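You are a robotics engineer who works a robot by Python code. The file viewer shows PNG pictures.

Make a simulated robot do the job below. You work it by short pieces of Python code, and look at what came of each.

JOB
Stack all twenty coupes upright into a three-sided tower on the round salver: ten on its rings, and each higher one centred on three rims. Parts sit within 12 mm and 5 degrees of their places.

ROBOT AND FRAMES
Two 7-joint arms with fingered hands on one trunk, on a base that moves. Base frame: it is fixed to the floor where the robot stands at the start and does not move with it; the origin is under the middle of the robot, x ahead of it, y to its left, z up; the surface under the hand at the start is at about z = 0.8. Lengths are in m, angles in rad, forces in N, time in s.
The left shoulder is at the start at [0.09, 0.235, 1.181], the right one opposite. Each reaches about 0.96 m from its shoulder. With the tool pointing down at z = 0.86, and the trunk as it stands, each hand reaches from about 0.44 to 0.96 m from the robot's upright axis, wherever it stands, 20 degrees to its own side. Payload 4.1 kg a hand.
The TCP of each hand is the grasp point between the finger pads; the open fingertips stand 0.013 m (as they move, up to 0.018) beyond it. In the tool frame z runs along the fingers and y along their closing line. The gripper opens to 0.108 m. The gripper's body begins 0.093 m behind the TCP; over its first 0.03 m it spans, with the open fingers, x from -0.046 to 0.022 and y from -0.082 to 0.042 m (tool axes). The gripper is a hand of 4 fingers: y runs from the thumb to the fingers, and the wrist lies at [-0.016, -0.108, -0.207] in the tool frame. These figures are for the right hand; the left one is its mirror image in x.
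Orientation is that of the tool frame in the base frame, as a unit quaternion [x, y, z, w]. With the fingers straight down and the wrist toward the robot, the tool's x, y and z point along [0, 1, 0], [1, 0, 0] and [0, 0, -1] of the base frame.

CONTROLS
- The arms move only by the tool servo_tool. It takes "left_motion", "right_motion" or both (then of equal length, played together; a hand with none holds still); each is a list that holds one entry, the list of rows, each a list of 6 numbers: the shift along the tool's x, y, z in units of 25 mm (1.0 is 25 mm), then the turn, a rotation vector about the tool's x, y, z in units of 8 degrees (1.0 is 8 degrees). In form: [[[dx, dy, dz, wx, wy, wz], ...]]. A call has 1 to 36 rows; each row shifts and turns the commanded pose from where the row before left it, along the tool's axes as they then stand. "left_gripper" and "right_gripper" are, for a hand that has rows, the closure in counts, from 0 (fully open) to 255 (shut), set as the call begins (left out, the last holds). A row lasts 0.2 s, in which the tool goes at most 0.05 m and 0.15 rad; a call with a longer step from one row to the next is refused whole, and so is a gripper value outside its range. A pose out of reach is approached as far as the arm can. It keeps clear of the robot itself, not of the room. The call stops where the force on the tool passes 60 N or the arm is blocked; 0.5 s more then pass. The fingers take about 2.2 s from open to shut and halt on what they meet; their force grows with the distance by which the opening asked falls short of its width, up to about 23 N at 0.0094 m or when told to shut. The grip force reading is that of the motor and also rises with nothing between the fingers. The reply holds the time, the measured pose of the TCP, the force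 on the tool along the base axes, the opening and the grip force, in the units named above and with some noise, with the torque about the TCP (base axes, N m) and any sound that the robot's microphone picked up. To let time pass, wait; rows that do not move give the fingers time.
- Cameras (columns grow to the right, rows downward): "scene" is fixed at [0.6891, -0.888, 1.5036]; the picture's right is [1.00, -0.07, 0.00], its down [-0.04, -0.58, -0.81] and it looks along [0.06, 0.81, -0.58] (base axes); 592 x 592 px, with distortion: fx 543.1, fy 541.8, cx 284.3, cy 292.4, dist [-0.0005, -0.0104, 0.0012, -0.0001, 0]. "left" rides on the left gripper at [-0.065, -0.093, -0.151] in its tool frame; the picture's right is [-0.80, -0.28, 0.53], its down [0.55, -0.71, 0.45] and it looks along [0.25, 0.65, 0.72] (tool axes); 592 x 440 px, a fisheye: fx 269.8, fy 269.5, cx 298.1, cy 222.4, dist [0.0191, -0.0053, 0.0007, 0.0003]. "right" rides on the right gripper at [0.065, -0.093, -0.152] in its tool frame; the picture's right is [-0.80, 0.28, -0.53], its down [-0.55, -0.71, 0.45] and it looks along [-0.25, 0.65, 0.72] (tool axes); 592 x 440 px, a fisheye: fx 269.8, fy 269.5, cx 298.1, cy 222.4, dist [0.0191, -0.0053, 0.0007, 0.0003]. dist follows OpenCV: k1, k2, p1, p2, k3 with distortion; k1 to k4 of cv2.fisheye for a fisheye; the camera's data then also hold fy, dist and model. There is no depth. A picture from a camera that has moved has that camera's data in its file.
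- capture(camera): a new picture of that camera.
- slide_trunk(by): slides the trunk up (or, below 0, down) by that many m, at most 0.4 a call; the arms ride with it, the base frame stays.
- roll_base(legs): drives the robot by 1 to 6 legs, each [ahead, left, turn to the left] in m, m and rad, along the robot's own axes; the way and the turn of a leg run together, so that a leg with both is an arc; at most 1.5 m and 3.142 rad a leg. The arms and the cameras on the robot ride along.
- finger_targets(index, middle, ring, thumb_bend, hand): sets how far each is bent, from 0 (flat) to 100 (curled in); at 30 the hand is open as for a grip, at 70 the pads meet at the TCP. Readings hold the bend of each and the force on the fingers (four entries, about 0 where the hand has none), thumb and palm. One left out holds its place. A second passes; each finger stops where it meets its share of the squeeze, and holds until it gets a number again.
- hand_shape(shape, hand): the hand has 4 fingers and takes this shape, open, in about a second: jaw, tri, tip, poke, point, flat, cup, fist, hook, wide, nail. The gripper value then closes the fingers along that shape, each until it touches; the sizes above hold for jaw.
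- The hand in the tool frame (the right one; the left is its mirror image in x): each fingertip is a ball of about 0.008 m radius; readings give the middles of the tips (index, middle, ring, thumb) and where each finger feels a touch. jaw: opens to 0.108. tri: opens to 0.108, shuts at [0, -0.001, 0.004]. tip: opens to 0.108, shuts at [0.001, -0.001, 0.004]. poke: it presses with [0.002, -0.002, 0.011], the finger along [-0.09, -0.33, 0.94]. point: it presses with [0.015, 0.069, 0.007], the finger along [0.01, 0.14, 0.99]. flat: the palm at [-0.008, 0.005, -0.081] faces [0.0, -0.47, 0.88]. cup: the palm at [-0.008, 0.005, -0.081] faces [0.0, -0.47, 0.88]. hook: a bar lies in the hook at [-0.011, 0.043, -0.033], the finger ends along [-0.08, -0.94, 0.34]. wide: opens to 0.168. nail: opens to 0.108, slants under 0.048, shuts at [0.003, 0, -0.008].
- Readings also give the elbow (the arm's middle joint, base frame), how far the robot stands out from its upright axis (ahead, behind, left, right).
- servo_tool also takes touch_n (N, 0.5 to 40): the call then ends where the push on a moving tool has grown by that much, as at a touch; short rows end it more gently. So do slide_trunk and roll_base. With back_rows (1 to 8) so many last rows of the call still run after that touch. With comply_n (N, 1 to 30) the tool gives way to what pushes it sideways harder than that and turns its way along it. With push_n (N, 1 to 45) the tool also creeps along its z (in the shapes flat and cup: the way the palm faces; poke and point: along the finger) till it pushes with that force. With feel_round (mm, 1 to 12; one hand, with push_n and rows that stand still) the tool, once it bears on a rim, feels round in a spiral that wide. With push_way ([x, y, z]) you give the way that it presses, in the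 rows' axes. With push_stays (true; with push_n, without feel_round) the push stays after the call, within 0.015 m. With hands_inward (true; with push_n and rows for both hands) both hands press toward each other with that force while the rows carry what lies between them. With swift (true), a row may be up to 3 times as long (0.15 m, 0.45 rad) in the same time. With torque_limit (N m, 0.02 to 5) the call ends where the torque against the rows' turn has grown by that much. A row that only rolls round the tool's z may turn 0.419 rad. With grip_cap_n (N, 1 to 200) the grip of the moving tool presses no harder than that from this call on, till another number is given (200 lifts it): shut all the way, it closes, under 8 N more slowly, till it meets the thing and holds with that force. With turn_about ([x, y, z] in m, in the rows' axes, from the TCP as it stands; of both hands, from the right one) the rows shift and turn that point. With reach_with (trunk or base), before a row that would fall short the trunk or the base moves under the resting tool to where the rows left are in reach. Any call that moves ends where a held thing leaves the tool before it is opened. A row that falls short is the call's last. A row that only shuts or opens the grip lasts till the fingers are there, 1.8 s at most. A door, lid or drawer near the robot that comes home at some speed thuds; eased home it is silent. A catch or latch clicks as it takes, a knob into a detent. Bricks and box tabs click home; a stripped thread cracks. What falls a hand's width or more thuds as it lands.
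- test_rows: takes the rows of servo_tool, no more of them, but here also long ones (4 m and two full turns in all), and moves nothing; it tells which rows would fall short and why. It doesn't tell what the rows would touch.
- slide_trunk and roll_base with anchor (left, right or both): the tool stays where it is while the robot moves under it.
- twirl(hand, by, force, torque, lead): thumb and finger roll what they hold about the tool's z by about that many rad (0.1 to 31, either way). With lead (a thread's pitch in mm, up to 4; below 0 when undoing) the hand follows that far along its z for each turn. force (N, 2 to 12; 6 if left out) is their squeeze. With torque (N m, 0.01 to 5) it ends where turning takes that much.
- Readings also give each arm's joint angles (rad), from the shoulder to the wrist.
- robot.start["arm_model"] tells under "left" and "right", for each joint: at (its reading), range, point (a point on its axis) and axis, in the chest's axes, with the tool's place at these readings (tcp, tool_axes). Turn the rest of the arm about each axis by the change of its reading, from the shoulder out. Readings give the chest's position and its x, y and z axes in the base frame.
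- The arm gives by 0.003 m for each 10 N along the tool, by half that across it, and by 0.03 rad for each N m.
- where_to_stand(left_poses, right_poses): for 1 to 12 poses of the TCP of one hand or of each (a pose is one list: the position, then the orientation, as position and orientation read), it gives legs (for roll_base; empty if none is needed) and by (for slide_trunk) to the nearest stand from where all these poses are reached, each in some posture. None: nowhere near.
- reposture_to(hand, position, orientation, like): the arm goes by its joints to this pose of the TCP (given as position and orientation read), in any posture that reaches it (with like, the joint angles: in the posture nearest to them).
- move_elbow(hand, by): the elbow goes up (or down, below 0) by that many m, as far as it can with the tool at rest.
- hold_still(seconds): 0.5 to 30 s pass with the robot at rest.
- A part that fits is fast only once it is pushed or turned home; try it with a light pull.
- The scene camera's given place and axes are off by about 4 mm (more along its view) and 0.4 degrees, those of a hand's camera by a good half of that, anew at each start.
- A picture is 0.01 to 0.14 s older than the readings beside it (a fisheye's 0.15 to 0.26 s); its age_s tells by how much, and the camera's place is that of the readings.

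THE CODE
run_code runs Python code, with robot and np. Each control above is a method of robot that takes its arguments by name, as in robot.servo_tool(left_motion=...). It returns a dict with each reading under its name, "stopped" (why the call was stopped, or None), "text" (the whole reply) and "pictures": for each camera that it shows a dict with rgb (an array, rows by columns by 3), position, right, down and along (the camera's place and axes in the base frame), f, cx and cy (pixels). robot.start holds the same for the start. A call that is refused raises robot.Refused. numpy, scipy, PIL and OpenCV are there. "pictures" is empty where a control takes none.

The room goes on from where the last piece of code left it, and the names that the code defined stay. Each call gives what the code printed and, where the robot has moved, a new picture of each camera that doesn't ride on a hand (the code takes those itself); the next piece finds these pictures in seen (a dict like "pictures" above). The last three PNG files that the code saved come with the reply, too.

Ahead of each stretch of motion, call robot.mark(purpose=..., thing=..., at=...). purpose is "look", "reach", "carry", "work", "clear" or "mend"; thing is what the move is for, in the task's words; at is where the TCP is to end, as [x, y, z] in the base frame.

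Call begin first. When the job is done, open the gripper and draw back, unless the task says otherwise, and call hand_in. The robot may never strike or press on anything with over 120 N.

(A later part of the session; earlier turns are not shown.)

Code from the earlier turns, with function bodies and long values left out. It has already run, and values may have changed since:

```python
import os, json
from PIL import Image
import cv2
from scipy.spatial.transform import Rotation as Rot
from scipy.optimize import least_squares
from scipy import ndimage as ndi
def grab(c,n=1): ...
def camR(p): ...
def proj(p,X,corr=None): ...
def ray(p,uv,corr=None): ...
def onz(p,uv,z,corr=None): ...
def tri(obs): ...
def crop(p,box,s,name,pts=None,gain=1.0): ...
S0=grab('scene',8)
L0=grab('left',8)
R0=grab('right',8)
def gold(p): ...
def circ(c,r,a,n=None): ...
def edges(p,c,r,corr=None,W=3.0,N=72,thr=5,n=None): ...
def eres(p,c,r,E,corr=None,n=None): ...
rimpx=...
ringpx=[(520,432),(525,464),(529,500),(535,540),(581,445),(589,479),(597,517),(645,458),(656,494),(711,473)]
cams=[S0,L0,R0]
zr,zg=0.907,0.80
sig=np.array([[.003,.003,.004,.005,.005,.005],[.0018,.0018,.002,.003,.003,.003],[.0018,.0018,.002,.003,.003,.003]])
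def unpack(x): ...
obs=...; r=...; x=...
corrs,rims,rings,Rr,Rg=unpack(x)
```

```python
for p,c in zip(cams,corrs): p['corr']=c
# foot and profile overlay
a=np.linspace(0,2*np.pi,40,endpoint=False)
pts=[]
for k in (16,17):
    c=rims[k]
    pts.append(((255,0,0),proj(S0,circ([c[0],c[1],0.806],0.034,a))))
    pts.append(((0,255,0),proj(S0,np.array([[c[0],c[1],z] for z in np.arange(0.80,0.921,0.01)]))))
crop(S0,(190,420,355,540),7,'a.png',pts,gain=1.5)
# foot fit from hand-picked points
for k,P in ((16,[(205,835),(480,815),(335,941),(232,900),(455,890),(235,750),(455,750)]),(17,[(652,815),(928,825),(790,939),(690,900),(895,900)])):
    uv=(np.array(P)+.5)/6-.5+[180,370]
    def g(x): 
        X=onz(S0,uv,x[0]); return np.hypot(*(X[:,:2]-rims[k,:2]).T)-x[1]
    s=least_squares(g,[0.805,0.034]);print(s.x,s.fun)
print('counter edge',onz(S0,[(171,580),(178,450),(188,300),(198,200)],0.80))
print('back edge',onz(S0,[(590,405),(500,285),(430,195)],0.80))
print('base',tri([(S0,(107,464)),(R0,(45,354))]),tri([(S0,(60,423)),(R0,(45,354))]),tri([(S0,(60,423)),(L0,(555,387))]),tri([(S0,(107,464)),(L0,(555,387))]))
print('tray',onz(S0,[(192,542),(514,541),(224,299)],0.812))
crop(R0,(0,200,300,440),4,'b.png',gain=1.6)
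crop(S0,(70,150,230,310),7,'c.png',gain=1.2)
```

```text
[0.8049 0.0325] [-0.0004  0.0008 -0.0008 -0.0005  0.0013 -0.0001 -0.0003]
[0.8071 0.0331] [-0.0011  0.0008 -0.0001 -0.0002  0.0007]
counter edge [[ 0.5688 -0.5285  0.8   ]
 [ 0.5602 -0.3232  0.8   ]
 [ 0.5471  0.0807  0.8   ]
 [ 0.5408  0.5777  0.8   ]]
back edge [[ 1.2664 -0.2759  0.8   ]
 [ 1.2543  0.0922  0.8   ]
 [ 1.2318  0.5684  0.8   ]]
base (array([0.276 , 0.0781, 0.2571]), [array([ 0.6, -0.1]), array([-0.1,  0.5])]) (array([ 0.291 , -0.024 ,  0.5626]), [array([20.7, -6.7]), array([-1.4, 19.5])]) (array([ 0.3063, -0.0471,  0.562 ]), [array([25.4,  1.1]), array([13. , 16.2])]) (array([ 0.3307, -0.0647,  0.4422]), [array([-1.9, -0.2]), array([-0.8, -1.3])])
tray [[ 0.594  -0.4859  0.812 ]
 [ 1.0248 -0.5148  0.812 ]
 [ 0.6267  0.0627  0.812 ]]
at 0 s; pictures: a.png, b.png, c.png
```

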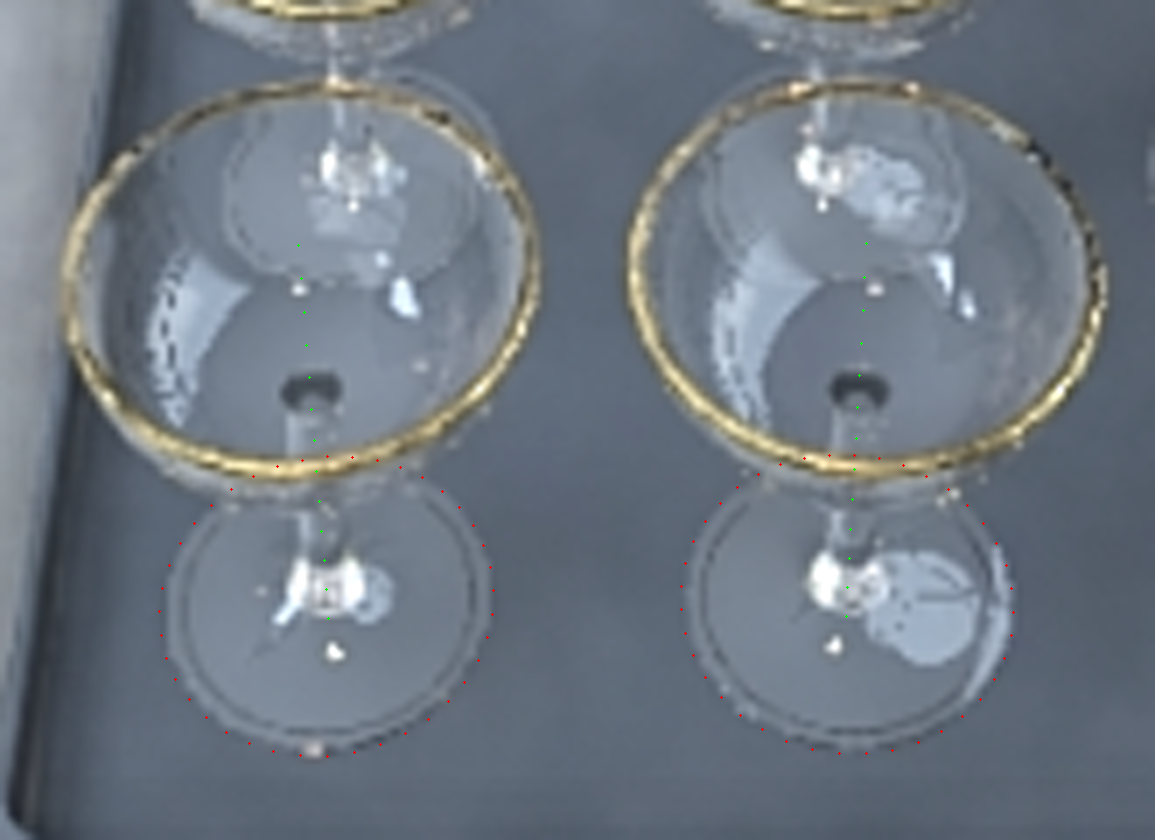

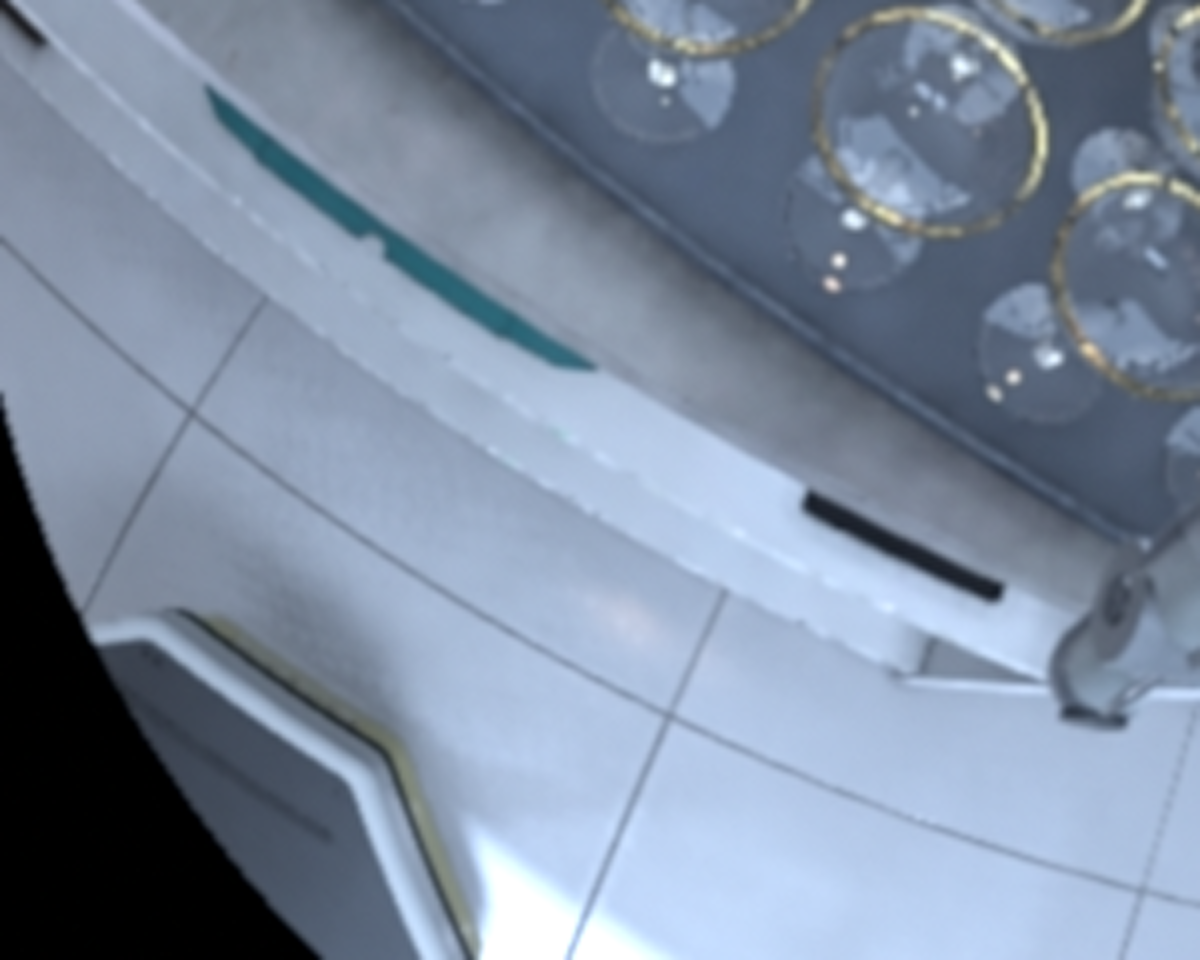

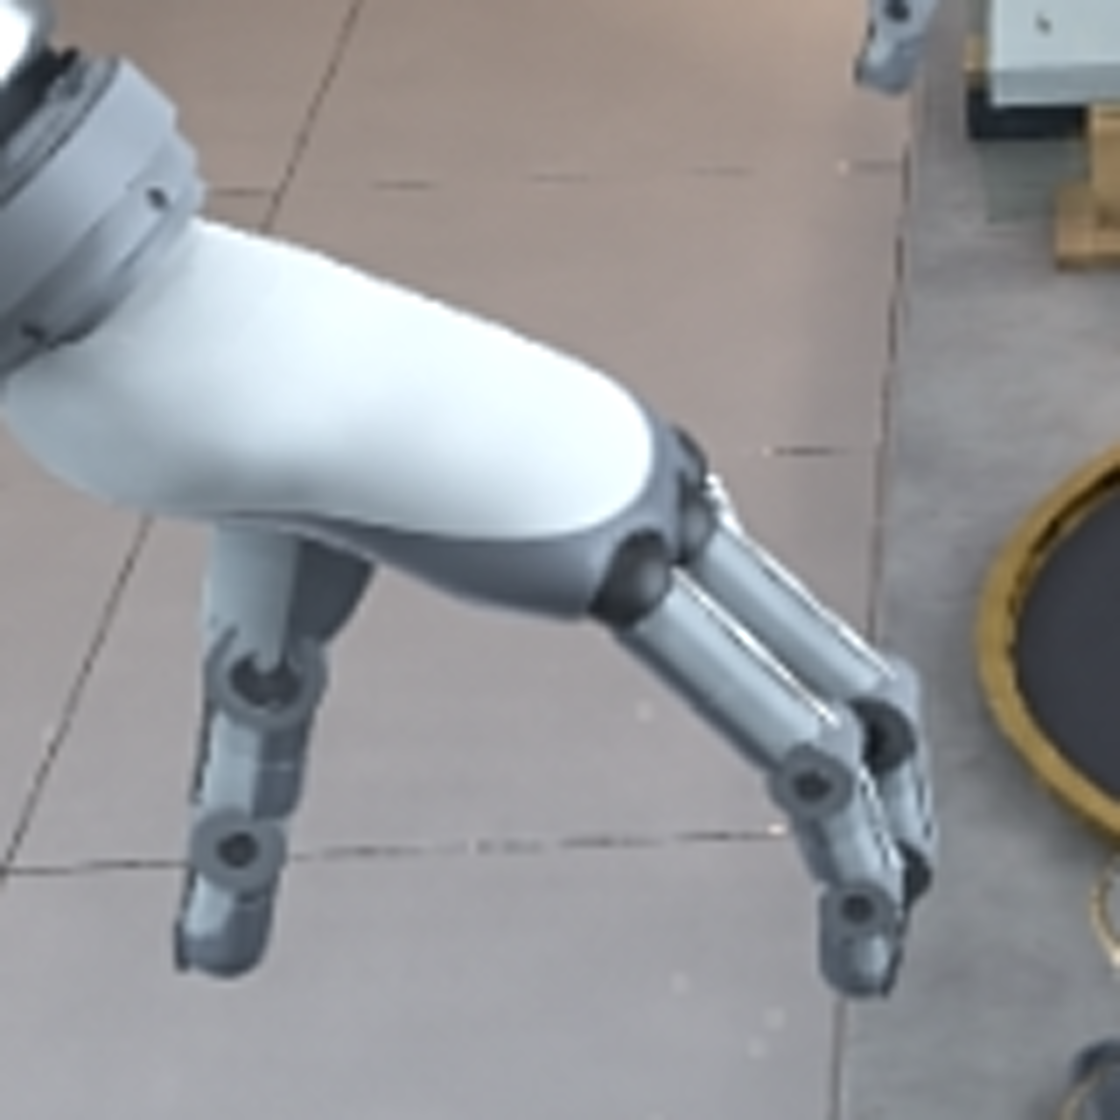

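```python
AM=robot.start['arm_model']
def rodr(a,t):
    K=np.array([[0,-a[2],a[1]],[a[2],0,-a[0]],[-a[1],a[0],0]]);return np.eye(3)+np.sin(t)*K+(1-np.cos(t))*K@K
MM={h:dict(at=np.array(AM[h]['at']),rng=np.array(AM[h]['range']),pt=np.array(AM[h]['point']),ax=np.array(AM[h]['axis'])/np.linalg.norm(AM[h]['axis'],axis=1)[:,None],tcp=np.array(AM[h]['tcp']),R=np.array(AM[h]['tool_axes']).T) for h in AM}
def fk(h,q,full=False):
    m=MM[h];R=np.eye(3);t=np.zeros(3);P=[];A=[]
    for i in range(7):
        P.append(R@m['pt'][i]+t);A.append(R@m['ax'][i])
        Ri=rodr(m['ax'][i],q[i]-m['at'][i]);ti=m['pt'][i]-Ri@m['pt'][i]
        t=R@ti+t;R=R@Ri
    p=R@m['tcp']+t;Rt=R@m['R']
    if full: return p,Rt,np.array(P),np.array(A)
    return p,Rt
def Rdown(yaw):
    c,s=np.cos(np.radians(yaw)),np.sin(np.radians(yaw))
    return np.array([[-s,c,0],[c,s,0],[0,0,-1.]]).T
def ik(h,p,R,q0,it=40):
    q=np.array(q0,float);m=MM[h];mid=m['rng'].mean(1);half=(m['rng'][:,1]-m['rng'][:,0])/2
    for i in range(it):
        pp,Rt,P,A=fk(h,q,True)
        e=np.r_[p-pp,0.3*Rot.from_matrix(R@Rt.T).as_rotvec()]
        J=np.r_[np.cross(A,pp-P).T,0.3*A.T]
        Ji=J.T@np.linalg.inv(J@J.T+1e-4*np.eye(6))
        u=(q-mid)/half
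        dq=Ji@e+(np.eye(7)-Ji@J)@(-0.3*u**7)*(i<it-6)
        dq*=min(1,0.3/np.abs(dq).max()) if np.abs(dq).max()>0 else 1
        q=np.clip(q+dq,m['rng'][:,0]+.02,m['rng'][:,1]-.02)
    pp,Rt,P,A=fk(h,q,True)
    return q,np.linalg.norm(np.r_[p-pp,0.3*Rot.from_matrix(R@Rt.T).as_rotvec()]),P
print('teal',onz(R0,[(52,222),(148,291)],0.70),onz(R0,[(52,222),(148,291)],0.5))
def tochest(p,R,b):
    Rb=Rot.from_euler('z',b[2]).as_matrix()
    return Rb.T@(np.array(p)-[b[0]+.005,b[1],b[3]]),Rb.T@R
tests=[(rims[19],-49,.905),(rims[19],-10,.905),(rims[19],41,.905),(rims[16],41,.905),(rims[16],-49,.905),(rims[8],41,.905),(rims[8],-49,.905),(rims[4],41,.905),(rims[4],-49,.905),(rims[0],41,.905),(rims[0],-49,.905),(rims[3],41,.905),(rims[3],-49,.905),
(rings[9],31,.905),(rings[8],-28,.905),(rings[6],-28,.905),(rings[3],-28,.905),(rings[5],91,.905),(rings[1],91,.905),(rings[0],31,.905),(rings[4],31,.905),(rings[5],31,1.25),(rings[5],-28,1.03)]
for b in [(0.13,0.15,0,1.17),(0.14,0.2,0,1.17),(0.12,0.2,0.3,1.17)]:
    print(b)
    for c,yaw,z in tests:
        p,R=tochest([c[0],c[1],z],Rdown(yaw),b)
        q,e,P=ik('right',p,R,MM['right']['at'])
        print(c[:2],yaw,z,round(e,4),np.round(q,2),'elbow',np.round(P[3]+[b[0],b[1],b[3]],2))
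```

```text
teal [[ 0.5672  0.0993  0.7   ]
 [ 0.5745 -0.1515  0.7   ]] [[ 0.6095  0.2079  0.5   ]
 [ 0.6196 -0.1358  0.5   ]]
(0.13, 0.15, 0, 1.17)
[ 0.9708 -0.4529] -49 0.905 0.0229 [ 1.15  0.78 -0.12  0.35 -2.84  1.07 -2.62] elbow [ 0.54 -0.28  1.13]
[ 0.9708 -0.4529] -10 0.905 0.3761 [ 1.45  0.82 -0.16  0.05 -2.03  0.91 -2.98] elbow [ 0.55 -0.26  1.24]
[ 0.9708 -0.4529] 41 0.905 0.6038 [ 1.66  0.66 -0.54  0.05 -1.61  1.41 -2.98] elbow [ 0.58 -0.18  1.29]
[ 0.6527 -0.4315] 41 0.905 0.3746 [ 0.25  1.16  0.16  1.15 -1.54  1.45 -2.98] elbow [ 0.29 -0.44  1.04]
[ 0.6527 -0.4315] -49 0.905 0.0 [ 0.4   1.67 -0.57  1.78 -2.13  1.15 -1.82] elbow [ 0.26 -0.47  1.21]
[ 0.6671 -0.22  ] 41 0.905 0.1749 [ 0.32  1.29 -0.28  1.76 -1.56  1.05 -2.98] elbow [ 0.3  -0.45  1.08]
[ 0.6671 -0.22  ] -49 0.905 0.0 [ 1.2   1.39 -1.3   2.07 -2.19  1.53 -1.27] elbow [ 0.41 -0.41  1.22]
[ 0.6741 -0.1143] 41 0.905 0.0489 [ 0.98  1.43 -1.16  1.92 -1.61  0.69 -2.98] elbow [ 0.38 -0.43  1.19]
[ 0.6741 -0.1143] -49 0.905 0.0 [ 1.58  1.11 -1.69  2.04 -2.07  1.53 -0.95] elbow [ 0.5  -0.33  1.27]
[ 0.6812 -0.0087] 41 0.905 0.0 [ 1.35  1.22 -1.48  1.97 -1.85  0.68 -2.68] elbow [ 0.47 -0.37  1.22]
[ 0.6812 -0.0087] -49 0.905 0.0 [ 1.75  0.8  -1.83  1.92 -1.91  1.5  -0.77] elbow [ 0.56 -0.21  1.3 ]
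[ 0.9991 -0.0297] 41 0.905 0.3755 [ 1.51  0.3  -0.64  0.05 -1.58  1.11 -2.98] elbow [ 0.6  -0.06  1.19]
[ 0.9991 -0.0297] -49 0.905 0.0 [ 1.53  0.31 -1.48  0.27 -1.99  1.22 -1.9 ] elbow [ 0.6  -0.06  1.17]
[0.9608 0.3241] 31 0.905 0.1159 [ 1.54 -0.11  0.11  0.05 -2.84  0.83 -2.98] elbow [0.57 0.07 1.17]
[0.8822 0.276 ] -28 0.905 0.0 [ 1.68  0.02 -1.58  0.56 -1.93  1.3  -1.68] elbow [0.57 0.06 1.19]
[0.8035 0.2278] -28 0.905 0.0 [ 1.73  0.27 -1.67  1.17 -1.92  1.38 -1.32] elbow [ 0.59 -0.02  1.24]
[0.7248 0.1797] -28 0.905 0.0 [ 1.79  0.42 -1.74  1.57 -1.91  1.41 -1.06] elbow [ 0.59 -0.07  1.28]
[0.8012 0.3198] 91 0.905 0.3974 [ 1.4   0.03 -0.84  0.39 -1.51  1.22 -2.98] elbow [0.58 0.02 1.11]
[0.7204 0.3635] 91 0.905 0.2643 [ 1.32  0.14 -1.02  0.94 -1.56  1.1  -2.98] elbow [ 0.58 -0.03  1.09]
[0.7178 0.4556] 31 0.905 0.0 [ 1.72 -0.   -1.52  0.99 -1.91  0.94 -2.15] elbow [0.57 0.07 1.21]
[0.799  0.4118] 31 0.905 0.0 [ 1.65  0.05 -1.49  0.82 -1.81  0.87 -2.44] elbow [0.58 0.05 1.19]
[0.8012 0.3198] 31 1.25 0.0 [ 1.97  0.36 -1.16  0.85 -1.59  1.33 -2.72] elbow [ 0.56 -0.03  1.35]
[0.8012 0.3198] -28 1.03 0.0 [ 1.94  0.11 -1.6   0.86 -1.73  1.48 -1.51] elbow [0.56 0.06 1.3 ]
(0.14, 0.2, 0, 1.17)
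[ 0.9708 -0.4529] -49 0.905 0.0684 [ 1.26  0.8   0.05  0.05 -2.84  0.9  -2.79] elbow [ 0.55 -0.23  1.17]
[ 0.9708 -0.4529] -10 0.905 0.4559 [ 1.53  0.88 -0.16  0.05 -1.97  0.97 -2.98] elbow [ 0.55 -0.23  1.27]
[ 0.9708 -0.4529] 41 0.905 0.633 [ 1.69  0.7  -0.54  0.05 -1.62  1.43 -2.98] elbow [ 0.58 -0.14  1.3 ]
[ 0.6527 -0.4315] 41 0.905 0.4284 [ 0.32  1.18  0.15  0.92 -1.53  1.5  -2.98] elbow [ 0.32 -0.39  1.05]
[ 0.6527 -0.4315] -49 0.905 0.0 [ 0.26  1.72 -0.48  1.68 -2.06  1.02 -1.93] elbow [ 0.26 -0.42  1.22]
[ 0.6671 -0.22  ] 41 0.905 0.2222 [ 0.2   1.22 -0.06  1.67 -1.56  1.19 -2.98] elbow [ 0.29 -0.39  1.05]
[ 0.6671 -0.22  ] -49 0.905 0.0 [ 0.96  1.49 -1.05  2.06 -2.22  1.49 -1.41] elbow [ 0.37 -0.39  1.2 ]
[ 0.6741 -0.1143] 41 0.905 0.1113 [ 0.57  1.41 -0.66  1.88 -1.57  0.85 -2.98] elbow [ 0.34 -0.4   1.14]
[ 0.6741 -0.1143] -49 0.905 0.0 [ 1.43  1.26 -1.54  2.09 -2.14  1.55 -1.08] elbow [ 0.47 -0.33  1.25]
[ 0.6812 -0.0087] 41 0.905 0.0 [ 1.24  1.35 -1.41  1.98 -1.75  0.65 -2.86] elbow [ 0.43 -0.36  1.22]
[ 0.6812 -0.0087] -49 0.905 0.0 [ 1.69  0.94 -1.79  2.01 -1.98  1.52 -0.82] elbow [ 0.55 -0.22  1.29]
[ 0.9991 -0.0297] 41 0.905 0.3857 [ 1.48  0.38 -0.64  0.05 -1.56  1.15 -2.98] elbow [ 0.61 -0.05  1.18]
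[ 0.9991 -0.0297] -49 0.905 0.0 [ 1.51  0.48 -1.53  0.51 -1.97  1.23 -1.83] elbow [ 0.61 -0.08  1.18]
[0.9608 0.3241] 31 0.905 0.0851 [ 1.5   0.05 -1.12  0.23 -1.7   0.84 -2.98] elbow [0.59 0.08 1.14]
[0.8822 0.276 ] -28 0.905 0.0 [ 1.68  0.2  -1.61  0.85 -1.94  1.31 -1.56] elbow [0.6  0.05 1.21]
[0.8035 0.2278] -28 0.905 0.0 [ 1.72  0.41 -1.68  1.34 -1.95  1.37 -1.27] elbow [ 0.61 -0.02  1.25]
[0.7248 0.1797] -28 0.905 0.0 [ 1.77  0.54 -1.74  1.71 -1.96  1.41 -1.04] elbow [ 0.6  -0.07  1.28]
[0.8012 0.3198] 91 0.905 0.3538 [ 1.28  0.21 -0.86  0.73 -1.55  1.24 -2.98] elbow [ 0.6  -0.    1.09]
[0.7204 0.3635] 91 0.905 0.2464 [ 1.26  0.28 -1.03  1.14 -1.56  1.11 -2.98] elbow [ 0.6  -0.03  1.08]
[0.7178 0.4556] 31 0.905 0.0 [ 1.7   0.14 -1.53  1.23 -1.98  0.97 -2.04] elbow [0.6  0.07 1.22]
[0.799  0.4118] 31 0.905 0.0 [ 1.64  0.21 -1.52  1.06 -1.87  0.87 -2.32] elbow [0.6  0.04 1.2 ]
[0.8012 0.3198] 31 1.25 0.0 [ 1.94  0.51 -1.17  1.04 -1.57  1.33 -2.67] elbow [ 0.58 -0.04  1.36]
[0.8012 0.3198] -28 1.03 0.0 [ 1.95  0.26 -1.64  1.1  -1.72  1.47 -1.42] elbow [0.58 0.05 1.32]
(0.12, 0.2, 0.3, 1.17)
[ 0.9708 -0.4529] -49 0.905 0.0133 [ 1.04  1.15 -0.18  0.05 -2.55  0.86 -2.85] elbow [ 0.44 -0.34  1.17]
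[ 0.9708 -0.4529] -10 0.905 0.4045 [ 1.31  1.17 -0.3   0.05 -1.8   1.03 -2.98] elbow [ 0.46 -0.32  1.24]
[ 0.9708 -0.4529] 41 0.905 0.6266 [ 1.58  1.07 -0.54  0.05 -1.64  1.47 -2.98] elbow [ 0.49 -0.27  1.3 ]
[ 0.6527 -0.4315] 41 0.905 0.4515 [-0.21  1.2   0.72  0.89 -1.54  1.56 -2.98] elbow [ 0.16 -0.4   1.05]
[ 0.6527 -0.4315] -49 0.905 0.0 [ 0.25  2.16 -1.13  1.7  -1.84  0.46 -1.69] elbow [ 0.18 -0.37  1.36]
[ 0.6671 -0.22  ] 41 0.905 0.2431 [-0.37  1.13  0.57  1.71 -1.57  1.27 -2.98] elbow [ 0.11 -0.39  1.03]
[ 0.6671 -0.22  ] -49 0.905 0.0 [ 0.02  1.95 -0.39  2.11 -2.11  1.19 -1.25] elbow [ 0.21 -0.4   1.3 ]
[ 0.6741 -0.1143] 41 0.905 0.1343 [-0.37  1.38  0.29  1.92 -1.57  0.94 -2.98] elbow [ 0.14 -0.42  1.11]
[ 0.6741 -0.1143] -49 0.905 0.0 [ 0.77  1.65 -0.93  2.22 -2.17  1.6  -1.13] elbow [ 0.29 -0.41  1.22]
[ 0.6812 -0.0087] 41 0.905 0.0 [ 0.51  1.72 -0.78  2.08 -1.71  0.6  -2.9 ] elbow [ 0.25 -0.41  1.23]
[ 0.6812 -0.0087] -49 0.905 0.0 [ 1.46  1.37 -1.64  2.18 -2.06  1.63 -0.82] elbow [ 0.42 -0.35  1.26]
[ 0.9991 -0.0297] 41 0.905 0.2872 [ 0.99  0.95 -0.6   0.6  -1.57  1.09 -2.98] elbow [ 0.48 -0.29  1.1 ]
[ 0.9991 -0.0297] -49 0.905 0.0 [ 1.38  0.99 -1.47  0.9  -2.03  1.29 -1.67] elbow [ 0.52 -0.26  1.2 ]
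[0.9608 0.3241] 31 0.905 0.0 [ 1.41  0.63 -1.39  0.82 -1.67  0.8  -2.85] elbow [ 0.57 -0.14  1.17]
[0.8822 0.276 ] -28 0.905 0.0 [ 1.59  0.64 -1.64  1.18 -1.98  1.38 -1.39] elbow [ 0.58 -0.12  1.23]
[0.8035 0.2278] -28 0.905 0.0 [ 1.63  0.8  -1.69  1.59 -2.    1.44 -1.16] elbow [ 0.56 -0.18  1.26]
[0.7248 0.1797] -28 0.905 0.0 [ 1.66  0.92 -1.75  1.92 -2.01  1.49 -0.94] elbow [ 0.54 -0.21  1.28]
[0.8012 0.3198] 91 0.905 0.293 [ 1.07  0.64 -0.78  1.11 -1.56  1.22 -2.98] elbow [ 0.54 -0.18  1.06]
[0.7204 0.3635] 91 0.905 0.1984 [ 1.12  0.7  -0.99  1.42 -1.57  1.06 -2.98] elbow [ 0.54 -0.2   1.08]
[0.7178 0.4556] 31 0.905 0.0 [ 1.58  0.52 -1.49  1.49 -2.1   1.08 -1.89] elbow [ 0.59 -0.08  1.21]
[0.799  0.4118] 31 0.905 0.0 [ 1.52  0.62 -1.47  1.36 -2.02  0.97 -2.14] elbow [ 0.58 -0.12  1.2 ]
[0.8012 0.3198] 31 1.25 0.0 [ 1.87  0.91 -1.23  1.3  -1.59  1.37 -2.55] elbow [ 0.52 -0.19  1.36]
[0.8012 0.3198] -28 1.03 0.0 [ 1.89  0.65 -1.73  1.37 -1.73  1.5  -1.27] elbow [ 0.56 -0.1   1.34]
at 0 s; pictures: none, as the robot has not moved
```

```python
tests=[(rims[19],-49,.905),(rims[16],-49,.905),(rims[12],-49,.905),(rims[8],-49,.905),(rims[4],-49,.905),(rims[0],-49,.905),(rims[0],-49,1.05),(rims[3],-49,.905),(rims[4],-49,1.05),
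(rings[9],5,.905),(rings[7],-88,.905),(rings[8],-28,.905),(rings[5],-88,.905),(rings[1],-88,.905),(rings[0],28,.905),(rings[4],28,.905),(rings[3],-28,.905),(rings[5],-20,1.27),([0.908,0.323],-10,1.05),([0.746,0.41],28,1.05)]
def evalb(b,show=False):
    out=[]
    for c,yaw,z in tests:
        p,R=tochest([c[0],c[1],z],Rdown(yaw),b)
        q,e,P=ik('right',p,R,[1.3,1.0,-1.3,1.5,-1.9,1.3,-1.6],25)
        m=MM['right']['rng']
        out.append((e,q[3],np.min(np.r_[q-m[:,0],m[:,1]-q])))
        if show: print(np.round(c[:2],2),yaw,z,round(e,4),np.round(q,2))
    o=np.array(out);return o[:,0].max(),o[:,1].min(),o[:,1].max(),o[:,2].min()
for th in (0,0.2,0.35,0.5):
  for bx in (0.13,0.16):
    for ys in (-0.08,-0.04,0.0):
        by=ys-(0.09*np.sin(th)-0.235*np.cos(th))
        print(th,bx,round(by,3),np.round(evalb((bx,by,th,1.17)),3))
poses=[list(map(float,[c[0],c[1],z,*Rot.from_matrix(Rdown(yaw)).as_quat()])) for c,yaw,z in [tests[i] for i in (0,1,4,5,7,9,10,12,13,14,17,18)]]
print(robot.where_to_stand(right_poses=poses)['text'])
```

```text
0 0.13 0.155 [0.215 0.055 2.061 0.02 ]
0 0.13 0.195 [0.26  0.055 2.054 0.02 ]
0 0.13 0.235 [0.327 0.055 2.049 0.02 ]
0 0.16 0.155 [0.179 0.055 2.157 0.02 ]
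0 0.16 0.195 [0.099 0.055 2.151 0.02 ]
0 0.16 0.235 [0.242 0.055 2.147 0.02 ]
0.2 0.13 0.132 [0.145 0.055 2.203 0.02 ]
0.2 0.13 0.172 [0.073 0.157 2.198 0.02 ]
0.2 0.13 0.212 [0.188 0.055 2.193 0.02 ]
0.2 0.16 0.132 [0.111 0.055 2.295 0.02 ]
0.2 0.16 0.172 [0.048 0.355 2.292 0.03 ]
0.2 0.16 0.212 [0.165 0.055 2.287 0.02 ]
0.35 0.13 0.11 [0.076 0.055 2.295 0.02 ]
0.35 0.13 0.15 [0.058 0.055 2.292 0.02 ]
0.35 0.13 0.19 [0.17  0.055 2.286 0.02 ]
0.35 0.16 0.11 [0.225 0.055 2.385 0.02 ]
0.35 0.16 0.15 [0.199 0.055 2.384 0.02 ]
0.35 0.16 0.19 [0.037 0.055 2.378 0.02 ]
0.5 0.13 0.083 [0.193 0.055 2.374 0.02 ]
0.5 0.13 0.123 [0.209 0.055 2.372 0.02 ]
0.5 0.13 0.163 [0.069 0.055 2.366 0.02 ]
0.5 0.16 0.083 [0.244 0.055 2.464 0.02 ]
0.5 0.16 0.123 [0.114 0.055 2.462 0.02 ]
0.5 0.16 0.163 [0.    0.415 2.457 0.056]
legs: [[0.225, 0.225, 0.0], [0.0, 0.0, 0.262]]
by: 0.0
at 0 s; pictures: scene
```

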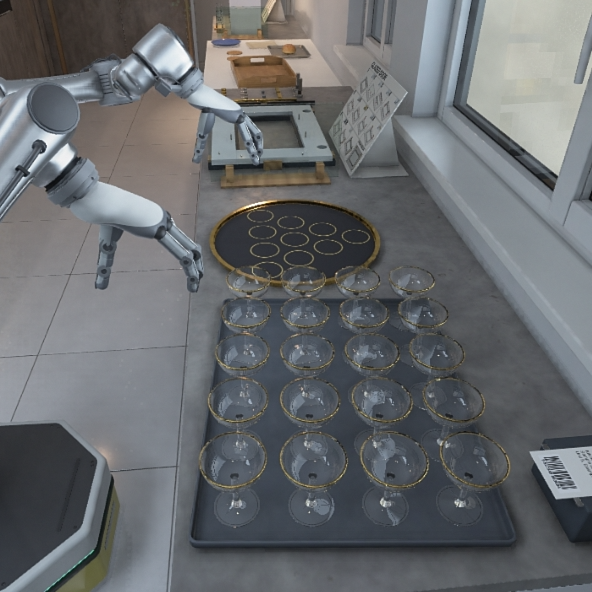

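```python
tris2=[(7,8,9),(4,5,7),(5,6,8),(1,2,5),(0,1,4),(2,3,6)]
L2=np.array([rings[list(t)].mean(0) for t in tris2]);print(L2)
testsA=[(rims[k],-49,.905) for k in (0,3,4,7,8,10)]+[(rims[4],-49,1.05),(rings[9],28,.905),(rings[8],-28,.905),(rings[5],-80,.905),(rings[1],-80,.905),(rings[0],25,.905),(rings[4],25,.905),(rings[3],-28,.905),(rings[6],0,.905),(L2[0],28,1.02),(L2[1],0,1.02),(L2[4],28,1.02)]
testsB=[(rims[k],-49,.905) for k in (11,12,15,16,19)]+[(rims[12],-49,1.05),(L2[2],-28,1.02),(L2[3],-80,1.02),(L2[5],-28,1.02),([0.855,0.321],0,1.13),([0.774,0.365],25,1.13),([0.776,0.273],-28,1.13),(rings[5],0,1.27)]
for nm,tests,bys in (('A',testsA,(0.22,0.26,0.30)),('B',testsB,(0.06,0.10,0.14))):
  for th in (0.15,0.3):
    for bx in (0.15,0.18):
      for by in bys:
        print(nm,th,bx,by,np.round(evalb((bx,by,th,1.17)),3))
```

```text
[[0.9077 0.3227 0.8073]
 [0.8267 0.3665 0.8073]
 [0.829  0.2745 0.8073]
 [0.7481 0.3184 0.8073]
 [0.7457 0.4103 0.8073]
 [0.7503 0.2265 0.8073]]
A 0.15 0.15 0.22 [0.    0.819 2.222 0.234]
A 0.15 0.15 0.26 [0.    0.886 2.199 0.231]
A 0.15 0.15 0.3 [0.    0.832 2.205 0.207]
A 0.15 0.18 0.22 [0.    0.983 2.315 0.198]
A 0.15 0.18 0.26 [0.    1.065 2.292 0.221]
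A 0.15 0.18 0.3 [0.    1.017 2.299 0.214]
A 0.3 0.15 0.22 [0.    1.045 2.307 0.206]
A 0.3 0.15 0.26 [0.    1.048 2.302 0.212]
A 0.3 0.15 0.3 [0.    0.992 2.298 0.215]
A 0.3 0.18 0.22 [0.    1.179 2.398 0.115]
A 0.3 0.18 0.26 [0.    1.204 2.393 0.12 ]
A 0.3 0.18 0.3 [0.    1.152 2.389 0.124]
B 0.15 0.15 0.06 [0.098 0.055 2.233 0.02 ]
B 0.15 0.15 0.1 [0.    0.484 2.189 0.071]
B 0.15 0.15 0.14 [0.    0.554 2.129 0.166]
B 0.15 0.18 0.06 [0.008 0.287 2.323 0.02 ]
B 0.15 0.18 0.1 [0.    0.674 2.276 0.126]
B 0.15 0.18 0.14 [0.    0.78  2.214 0.203]
B 0.3 0.15 0.06 [0.    0.523 2.304 0.063]
B 0.3 0.15 0.1 [0.    0.802 2.249 0.157]
B 0.3 0.15 0.14 [0.    0.713 2.18  0.215]
B 0.3 0.18 0.06 [0.    0.693 2.391 0.113]
B 0.3 0.18 0.1 [0.    0.928 2.333 0.18 ]
B 0.3 0.18 0.14 [0.    0.896 2.261 0.203]
at 0 s; pictures: none, as the robot has not moved
```

```python
robot.mark(purpose='reach',thing='first coupe on the tray',at=[0.999,-0.030,0.907])
r=robot.roll_base(legs=[[0.19,0.228,0.25]])
print(r['text']); last=r
S1=grab('scene',6);L1=grab('left',6);R1=grab('right',6)
for nm,p,c in (('a.png',L1,corrs[1]),('b.png',R1,corrs[2])):
    p['corr']=c
    a=np.linspace(0,2*np.pi,24,endpoint=False)
    crop(p,(0,0,592,440),2,nm,[((255,0,0),np.vstack([proj(p,circ(c,Rr,a)) for c in rims]+[proj(p,circ(c,Rg,a)) for c in rings]))],gain=1.3)
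```

```text
time: 2.5
left_position: [0.7399, 0.6022, 1.0754]
left_orientation: [0.615, 0.788, -0.002, -0.002]
left_contact_force: [-0.2, 0.2, -0.6]
left_wrist_torque: [0.0, 0.05, 0.01]
left_opening: 0.1076
left_gripper_force: 0.1
left_shape: jaw
left_bend: [30.0, 30.0, 30.0, 30.0]
left_finger forces: [0.1, 0.0, 0.0, 0.0, 0.1, 0.1]
left_fingertips: [[-0.0089, 0.0611, 0.0046], [0.0103, 0.0612, 0.0042], [0.0282, 0.0619, -0.0002], [0.0068, -0.0611, 0.0023]]
left_joint angles: [1.183, 1.026, -0.826, 2.133, 1.023, -1.639, 1.222]
left_elbow: [0.4077, 0.8219, 1.159]
right_position: [0.7531, 0.1384, 1.0881]
right_orientation: [0.615, 0.788, -0.001, -0.001]
right_contact_force: [-0.2, 0.4, -0.1]
right_wrist_torque: [-0.01, 0.0, 0.0]
right_opening: 0.108
right_gripper_force: 0.0
right_shape: jaw
right_bend: [30.0, 30.0, 30.0, 30.0]
right_finger forces: [0.1, 0.0, 0.0, 0.1, 0.0, 0.1]
right_fingertips: [[0.0092, 0.0614, 0.0049], [-0.0104, 0.0619, 0.004], [-0.0278, 0.0616, 0.0001], [-0.0067, -0.0608, 0.003]]
right_joint angles: [1.014, 1.239, -0.435, 2.073, -1.92, 1.677, -2.244]
right_elbow: [0.5927, -0.2089, 1.1727]
trunk travel left (down, up): [-0.675, 0.265]
robot x, y, heading: [0.1616, 0.2575, 0.246]
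stands out: [0.728, 0.289, 0.566, 0.635]
chest position: [0.1668, 0.2583, 1.1683]
chest axes: [[0.9698, 0.2439, -0.0046], [-0.2439, 0.9698, -0.0003], [0.0044, 0.0014, 1.0]]
at 2 s; pictures: scene, a.png, b.png
```

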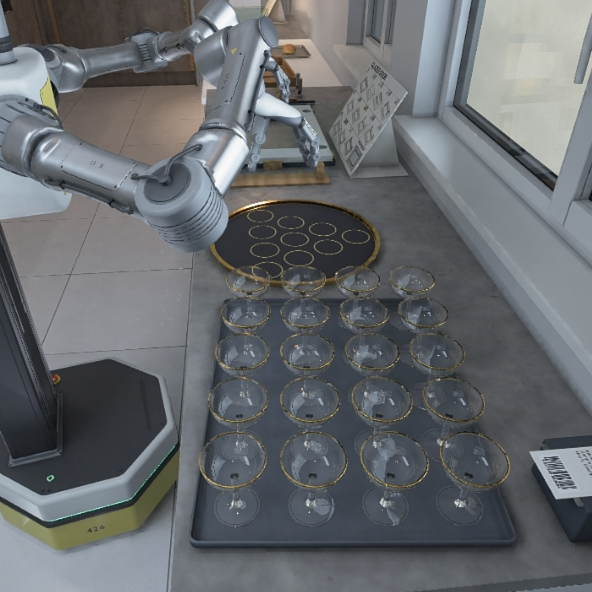

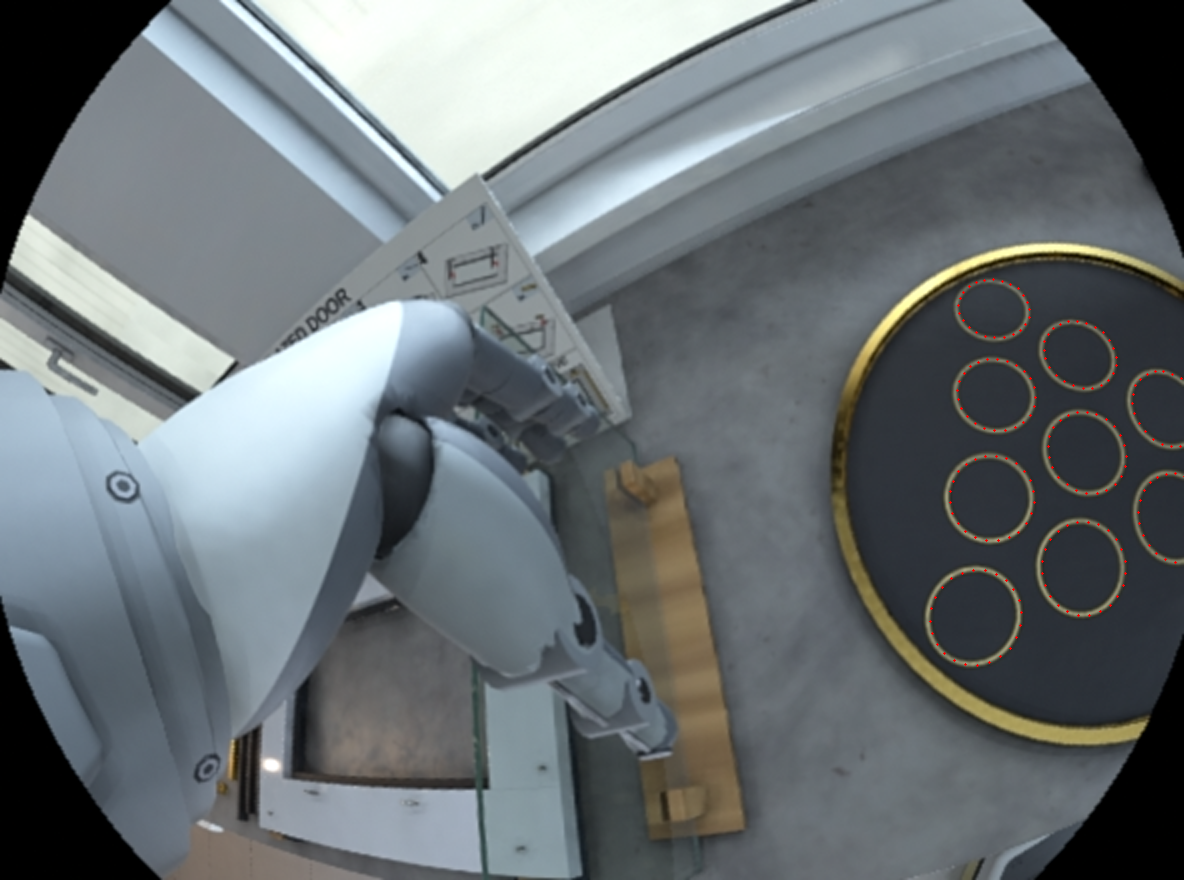

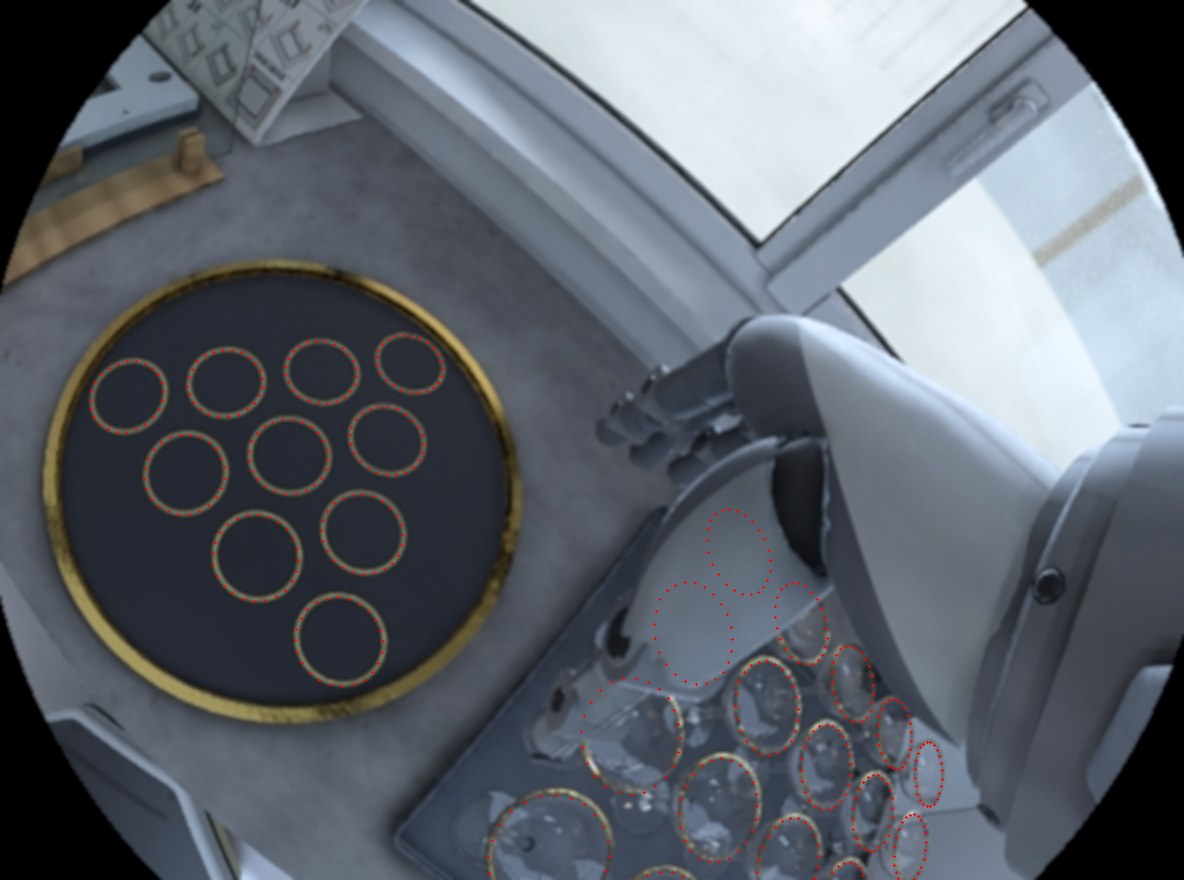

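```python
views=[(S0,0),(L0,1),(R0,2),(L1,1),(R1,2)]
def bundle(views,x,Ws=(2,1.5),skip={}):
    nv=len(views)
    y=np.r_[x[:82],np.zeros(6*nv)]
    vs=np.array([.0004]*3+[.0008]*3)
    for W in Ws:
        corrs,rims,rings,Rr,Rg=unpack(y);dv=y[82:].reshape(nv,6)
        obs=[]
        for vi,(p,ci) in enumerate(views):
            for k in range(30):
                if k in skip.get(vi,()): continue
                c=rims[k] if k<20 else rings[k-20]; r=Rr if k<20 else Rg
                E=edges(p,c,r,corrs[ci]+dv[vi],W)
                if len(E)>25: obs.append((vi,k,E))
        pk=[]
        for vi in range(nv):
            ob=[o for o in obs if o[0]==vi]
            pk.append((np.concatenate([np.full(len(E),k) for _,k,E in ob]),np.vstack([E for _,k,E in ob])))
        def f(y):
            corrs,rims,rings,Rr,Rg=unpack(y);dv=y[82:].reshape(nv,6)
            C=np.r_[rims,rings];RR=np.r_[np.full(20,Rr),np.full(10,Rg)]
            o=[]
            for vi,(p,ci) in enumerate(views):
                K,E=pk[vi];X=C[K]+RR[K][:,None]*np.c_[np.cos(E[:,0]),np.sin(E[:,0]),0*E[:,0]]
                e=((proj(p,X,corrs[ci]+dv[vi])-E[:,1:3])*E[:,3:5]).sum(1)
                o.append(e/(1+(e/0.5)**2)**.25)
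            return np.r_[np.concatenate(o),(corrs/sig).ravel()*0.7,(dv/vs).ravel()*0.7]
        s=least_squares(f,y,x_scale=0.001,max_nfev=8);y=s.x
    cov=np.linalg.inv(s.jac.T@s.jac)*0.49
    print('med',np.median(np.abs(s.fun)),y[78:82]);print(y[:18].reshape(3,6));print('sd',np.sqrt(np.diag(cov))[12:18]);print(y[82:].reshape(nv,6))
    return y[:82]
x=bundle(views,x)
corrs,rims,rings,Rr,Rg=unpack(x)
for p,ci in views: p['corr']=corrs[ci]
S1['corr']=corrs[0]
print(rims[[0,3,16,19]]);print(rings)
print('stand',onz(L1,[(315,242),(343,400)],0.82))
for uv in ((238,340),(242,435),(243,157)):
    o,D=ray(L1,uv);print([np.round(o+D[0]*(yy-o[1])/D[0,1],3) for yy in (0.70,0.72,0.74)])
crop(S0,(190,60,360,200),6,'a.png',gain=1.2)
rs=[robot.capture(camera='right')['pictures']['right'] for i in range(8)]
print(np.std([q['position'] for q in rs],0),np.std([q['along'] for q in rs],0))
```

```text
med 0.09197846974212968 [0.9105 0.8047 0.0435 0.0349]
[[-0.0034  0.0001 -0.0061 -0.0014 -0.0029  0.0026]
 [-0.0014  0.0007  0.0022 -0.0003 -0.0054  0.0009]
 [-0.0006 -0.0011  0.0001  0.001  -0.0038 -0.0014]]
sd [0.0012 0.0011 0.0013 0.0009 0.0009 0.001 ]
[[-0.0001  0.     -0.0001 -0.     -0.0001  0.0001]
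 [ 0.0001  0.0002  0.0005  0.0009 -0.     -0.0002]
 [ 0.0002 -0.0001  0.0003  0.0005 -0.      0.0011]
 [-0.0002 -0.0002 -0.0004 -0.0009 -0.0004  0.0002]
 [-0.0002  0.     -0.0003 -0.0004 -0.0002 -0.0013]]
[[ 0.6829 -0.0076  0.9105]
 [ 1.0021 -0.0295  0.9105]
 [ 0.6532 -0.4325  0.9105]
 [ 0.9727 -0.4547  0.9105]]
[[0.7209 0.4585 0.8047]
 [0.723  0.3663 0.8047]
 [0.725  0.2741 0.8047]
 [0.7271 0.1817 0.8047]
 [0.8019 0.4144 0.8047]
 [0.804  0.3221 0.8047]
 [0.8061 0.2298 0.8047]
 [0.8829 0.3702 0.8047]
 [0.8851 0.278  0.8047]
 [0.964  0.326  0.8047]]
stand [[0.923  0.7085 0.82  ]
 [0.6365 0.6946 0.82  ]]
[array([0.713, 0.7  , 1.035]), array([0.718, 0.72 , 1.014]), array([0.723, 0.74 , 0.993])]
[array([0.622, 0.7  , 1.035]), array([0.617, 0.72 , 1.014]), array([0.612, 0.74 , 0.993])]
[array([0.96 , 0.7  , 1.038]), array([0.993, 0.72 , 1.017]), array([1.025, 0.74 , 0.997])]
[0. 0. 0.] [0. 0. 0.]
at 2 s; pictures: a.png
```

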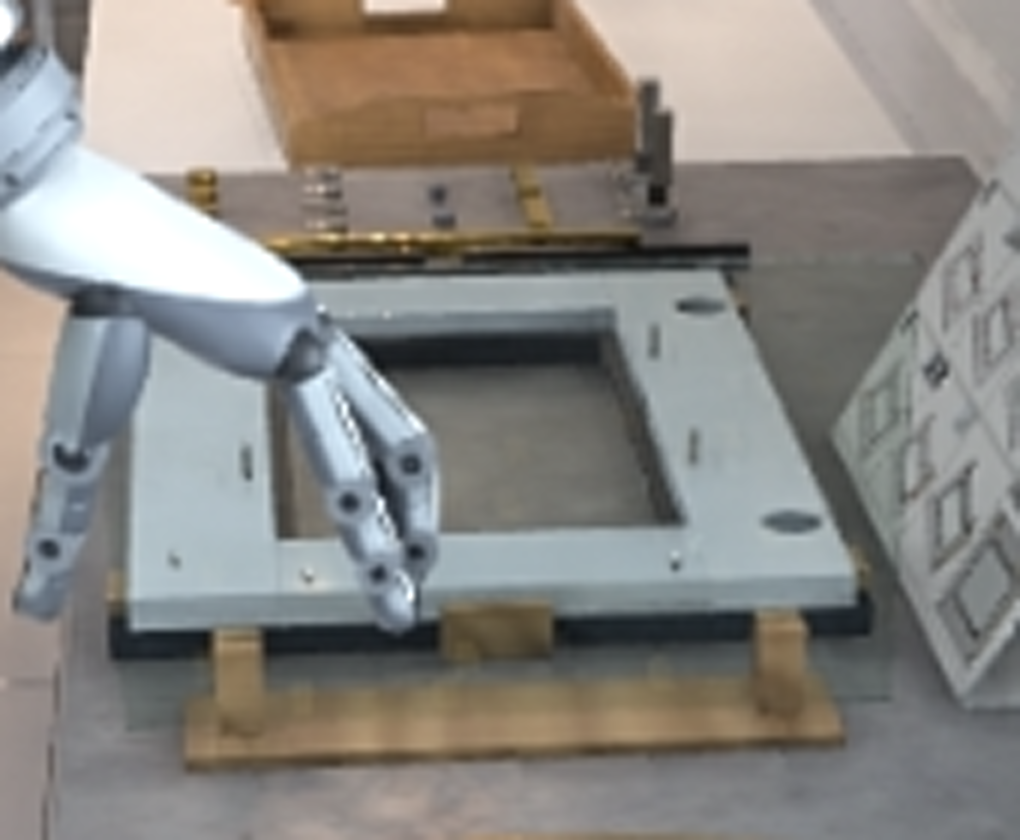

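```python
def pose(h='right',r=None):
    r=r or last
    p=np.array(r[h+'_position']);R=Rot.from_quat(r[h+'_orientation']).as_matrix()
    return p,R
def rounded(W,cuts):
    W=[np.array(w,float) for w in W];P=[W[0]]
    for i in range(1,len(W)-1):
        a,b=W[i-1]-W[i],W[i+1]-W[i];la,lb=np.linalg.norm(a),np.linalg.norm(b)
        ca,cb=cuts[i-1]
        ca=min(ca,la*(0.5 if i>1 else 1));cb=min(cb,lb*(0.5 if i<len(W)-2 else 1))
        A=W[i]+a/max(la,1e-9)*ca;B=W[i]+b/max(lb,1e-9)*cb
        P+=list(np.linspace(P[-1],A,30)[1:])
        t=np.linspace(0,1,40)[1:,None];P+=list((1-t)**2*A+2*t*(1-t)*W[i]+t*t*B)
    P+=list(np.linspace(P[-1],W[-1],40)[1:])
    return np.array(P)
def timed(P,Ra,Rb,frac=None,v=0.044,w=0.135,acc=0.28,dec=0.16,n=None):
    d=np.r_[0,np.linalg.norm(np.diff(P,axis=0),axis=1)]
    if frac is None:
        hd=np.cumsum(np.r_[0,np.linalg.norm(np.diff(P[:,:2],axis=0),axis=1)])
        frac=hd/hd[-1] if hd[-1]>0.02 else np.cumsum(d)/max(d.sum(),1e-9)
    rv=Rot.from_matrix(Rb@Ra.T).as_rotvec();ang=np.linalg.norm(rv)
    s=np.cumsum(np.maximum(d/v,np.r_[0,np.diff(frac)]*ang/w)+1e-9);T=s[-1]
    ss=np.linspace(0,T,2001);m=(ss[1:]+ss[:-1])/2
    vel=np.minimum(1,np.minimum(np.sqrt(2*acc*m),np.sqrt(2*dec*(T-m))))
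    tt=np.r_[0,np.cumsum(np.diff(ss)/vel)]
    n=n or max(2,int(np.ceil(tt[-1])))
    sk=np.interp(np.linspace(0,tt[-1],n+1)[1:],tt,ss)
    Q=np.c_[[np.interp(sk,s,P[:,i]) for i in range(3)]].T;F=np.interp(sk,s,frac)
    return [(Q[i],Rot.from_rotvec(rv*F[i]).as_matrix()@Ra) for i in range(n)]
def torows(p,R,seq):
    rows=[]
    for q,S in seq:
        rows.append([float(v) for v in np.r_[R.T@(q-p)/0.025,Rot.from_matrix(R.T@S).as_rotvec()/np.radians(8)]]);p,R=q,S
    return rows
def brief(r,h='right'):
    p,R=pose(h,r)
    print('t',r['time'],'stop',r['stopped'],'p',p,'yaw',round(np.degrees(np.arctan2(R[1,1],R[0,1])),1),'tilt',np.round(np.degrees(R[:2,2]),2),'F',r[h+'_contact_force'],'open',r[h+'_opening'],'grip',r[h+'_gripper_force'],'q',r[h+'_joint angles'],'elb',r[h+'_elbow'])
    ex=[l for l in r['text'].split('\n') if not l.startswith(('time','left_','right_','trunk travel','robot x','stands out','chest'))]
    if ex: print('   ',ex)
GOFF=np.array([-0.008,0,0])
Rg1=Rdown(-40);pg=rims[3]-Rg1@GOFF
p,R=pose()
seqR=timed(rounded([p,pg+[0,0,0.15],pg+[0,0,0.05]],[(0.15,0.08)]),R,Rg1)
pl,Rl=pose('left');Rl1=Rdown(-28)@Rot.from_rotvec([-np.radians(18),0,0]).as_matrix();print(Rl1)
seqL=timed(rounded([pl,pl+[-0.06,0,0.08],[0.58,0.72,1.18]],[(0.08,0.08)]),Rl,Rl1,n=len(seqR))
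rowsR=torows(p,R,seqR);rowsL=torows(pl,Rl,seqL)
print(np.round(rowsR,2));print(np.round(rowsL,2))
print(robot.test_rows(right_motion=[rowsR],left_motion=[rowsL])['text'])
```

```text
[[ 0.4695  0.8397  0.2728]
 [ 0.8829 -0.4465 -0.1451]
 [ 0.      0.309  -0.9511]]
[[-0.17  0.16  0.02 -0.    0.    0.13]
 [-0.48  0.47  0.06 -0.    0.    0.37]
 [-0.74  0.81  0.1  -0.    0.    0.61]
 [-0.92  1.2   0.14 -0.    0.    0.85]
 [-0.83  1.4   0.15 -0.    0.    0.91]
 [-0.65  1.49  0.16 -0.    0.    0.91]
 [-0.45  1.56  0.29 -0.    0.    0.91]
 [-0.24  1.52  0.51 -0.    0.    0.86]
 [-0.04  1.17  0.74 -0.    0.    0.66]
 [ 0.04  0.69  0.9  -0.    0.    0.39]
 [ 0.03  0.24  0.85 -0.    0.    0.14]
 [ 0.    0.02  0.64 -0.    0.    0.01]
 [-0.   -0.    0.39  0.    0.    0.  ]
 [-0.   -0.    0.14  0.    0.    0.  ]]
[[ 0.02 -0.1  -0.14 -0.03 -0.01  0.06]
 [ 0.07 -0.28 -0.38 -0.08 -0.03  0.18]
 [ 0.12 -0.46 -0.62 -0.13 -0.05  0.3 ]
 [ 0.28 -0.66 -0.82 -0.19 -0.07  0.46]
 [ 0.54 -0.84 -0.88 -0.28 -0.1   0.66]
 [ 0.66 -0.81 -0.65 -0.29 -0.11  0.69]
 [ 0.66 -0.75 -0.44 -0.28 -0.1   0.66]
 [ 0.57 -0.67 -0.3  -0.24 -0.09  0.58]
 [ 0.44 -0.59 -0.27 -0.2  -0.08  0.49]
 [ 0.32 -0.5  -0.24 -0.17 -0.06  0.4 ]
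 [ 0.23 -0.4  -0.2  -0.13 -0.05  0.31]
 [ 0.15 -0.29 -0.15 -0.09 -0.04  0.23]
 [ 0.09 -0.18 -0.09 -0.06 -0.02  0.14]
 [ 0.03 -0.07 -0.04 -0.02 -0.01  0.05]]
every row is in reach
left fingertips at the last pose, as now bent (base frame): [[0.627, 0.683, 1.196], [0.636, 0.7, 1.196], [0.644, 0.716, 1.201], [0.532, 0.752, 1.16]]
right fingertips at the last pose, as now bent (base frame): [[1.059, -0.055, 0.958], [1.047, -0.071, 0.958], [1.036, -0.084, 0.962], [0.955, 0.011, 0.96]]
at 2 s; pictures: scene
```

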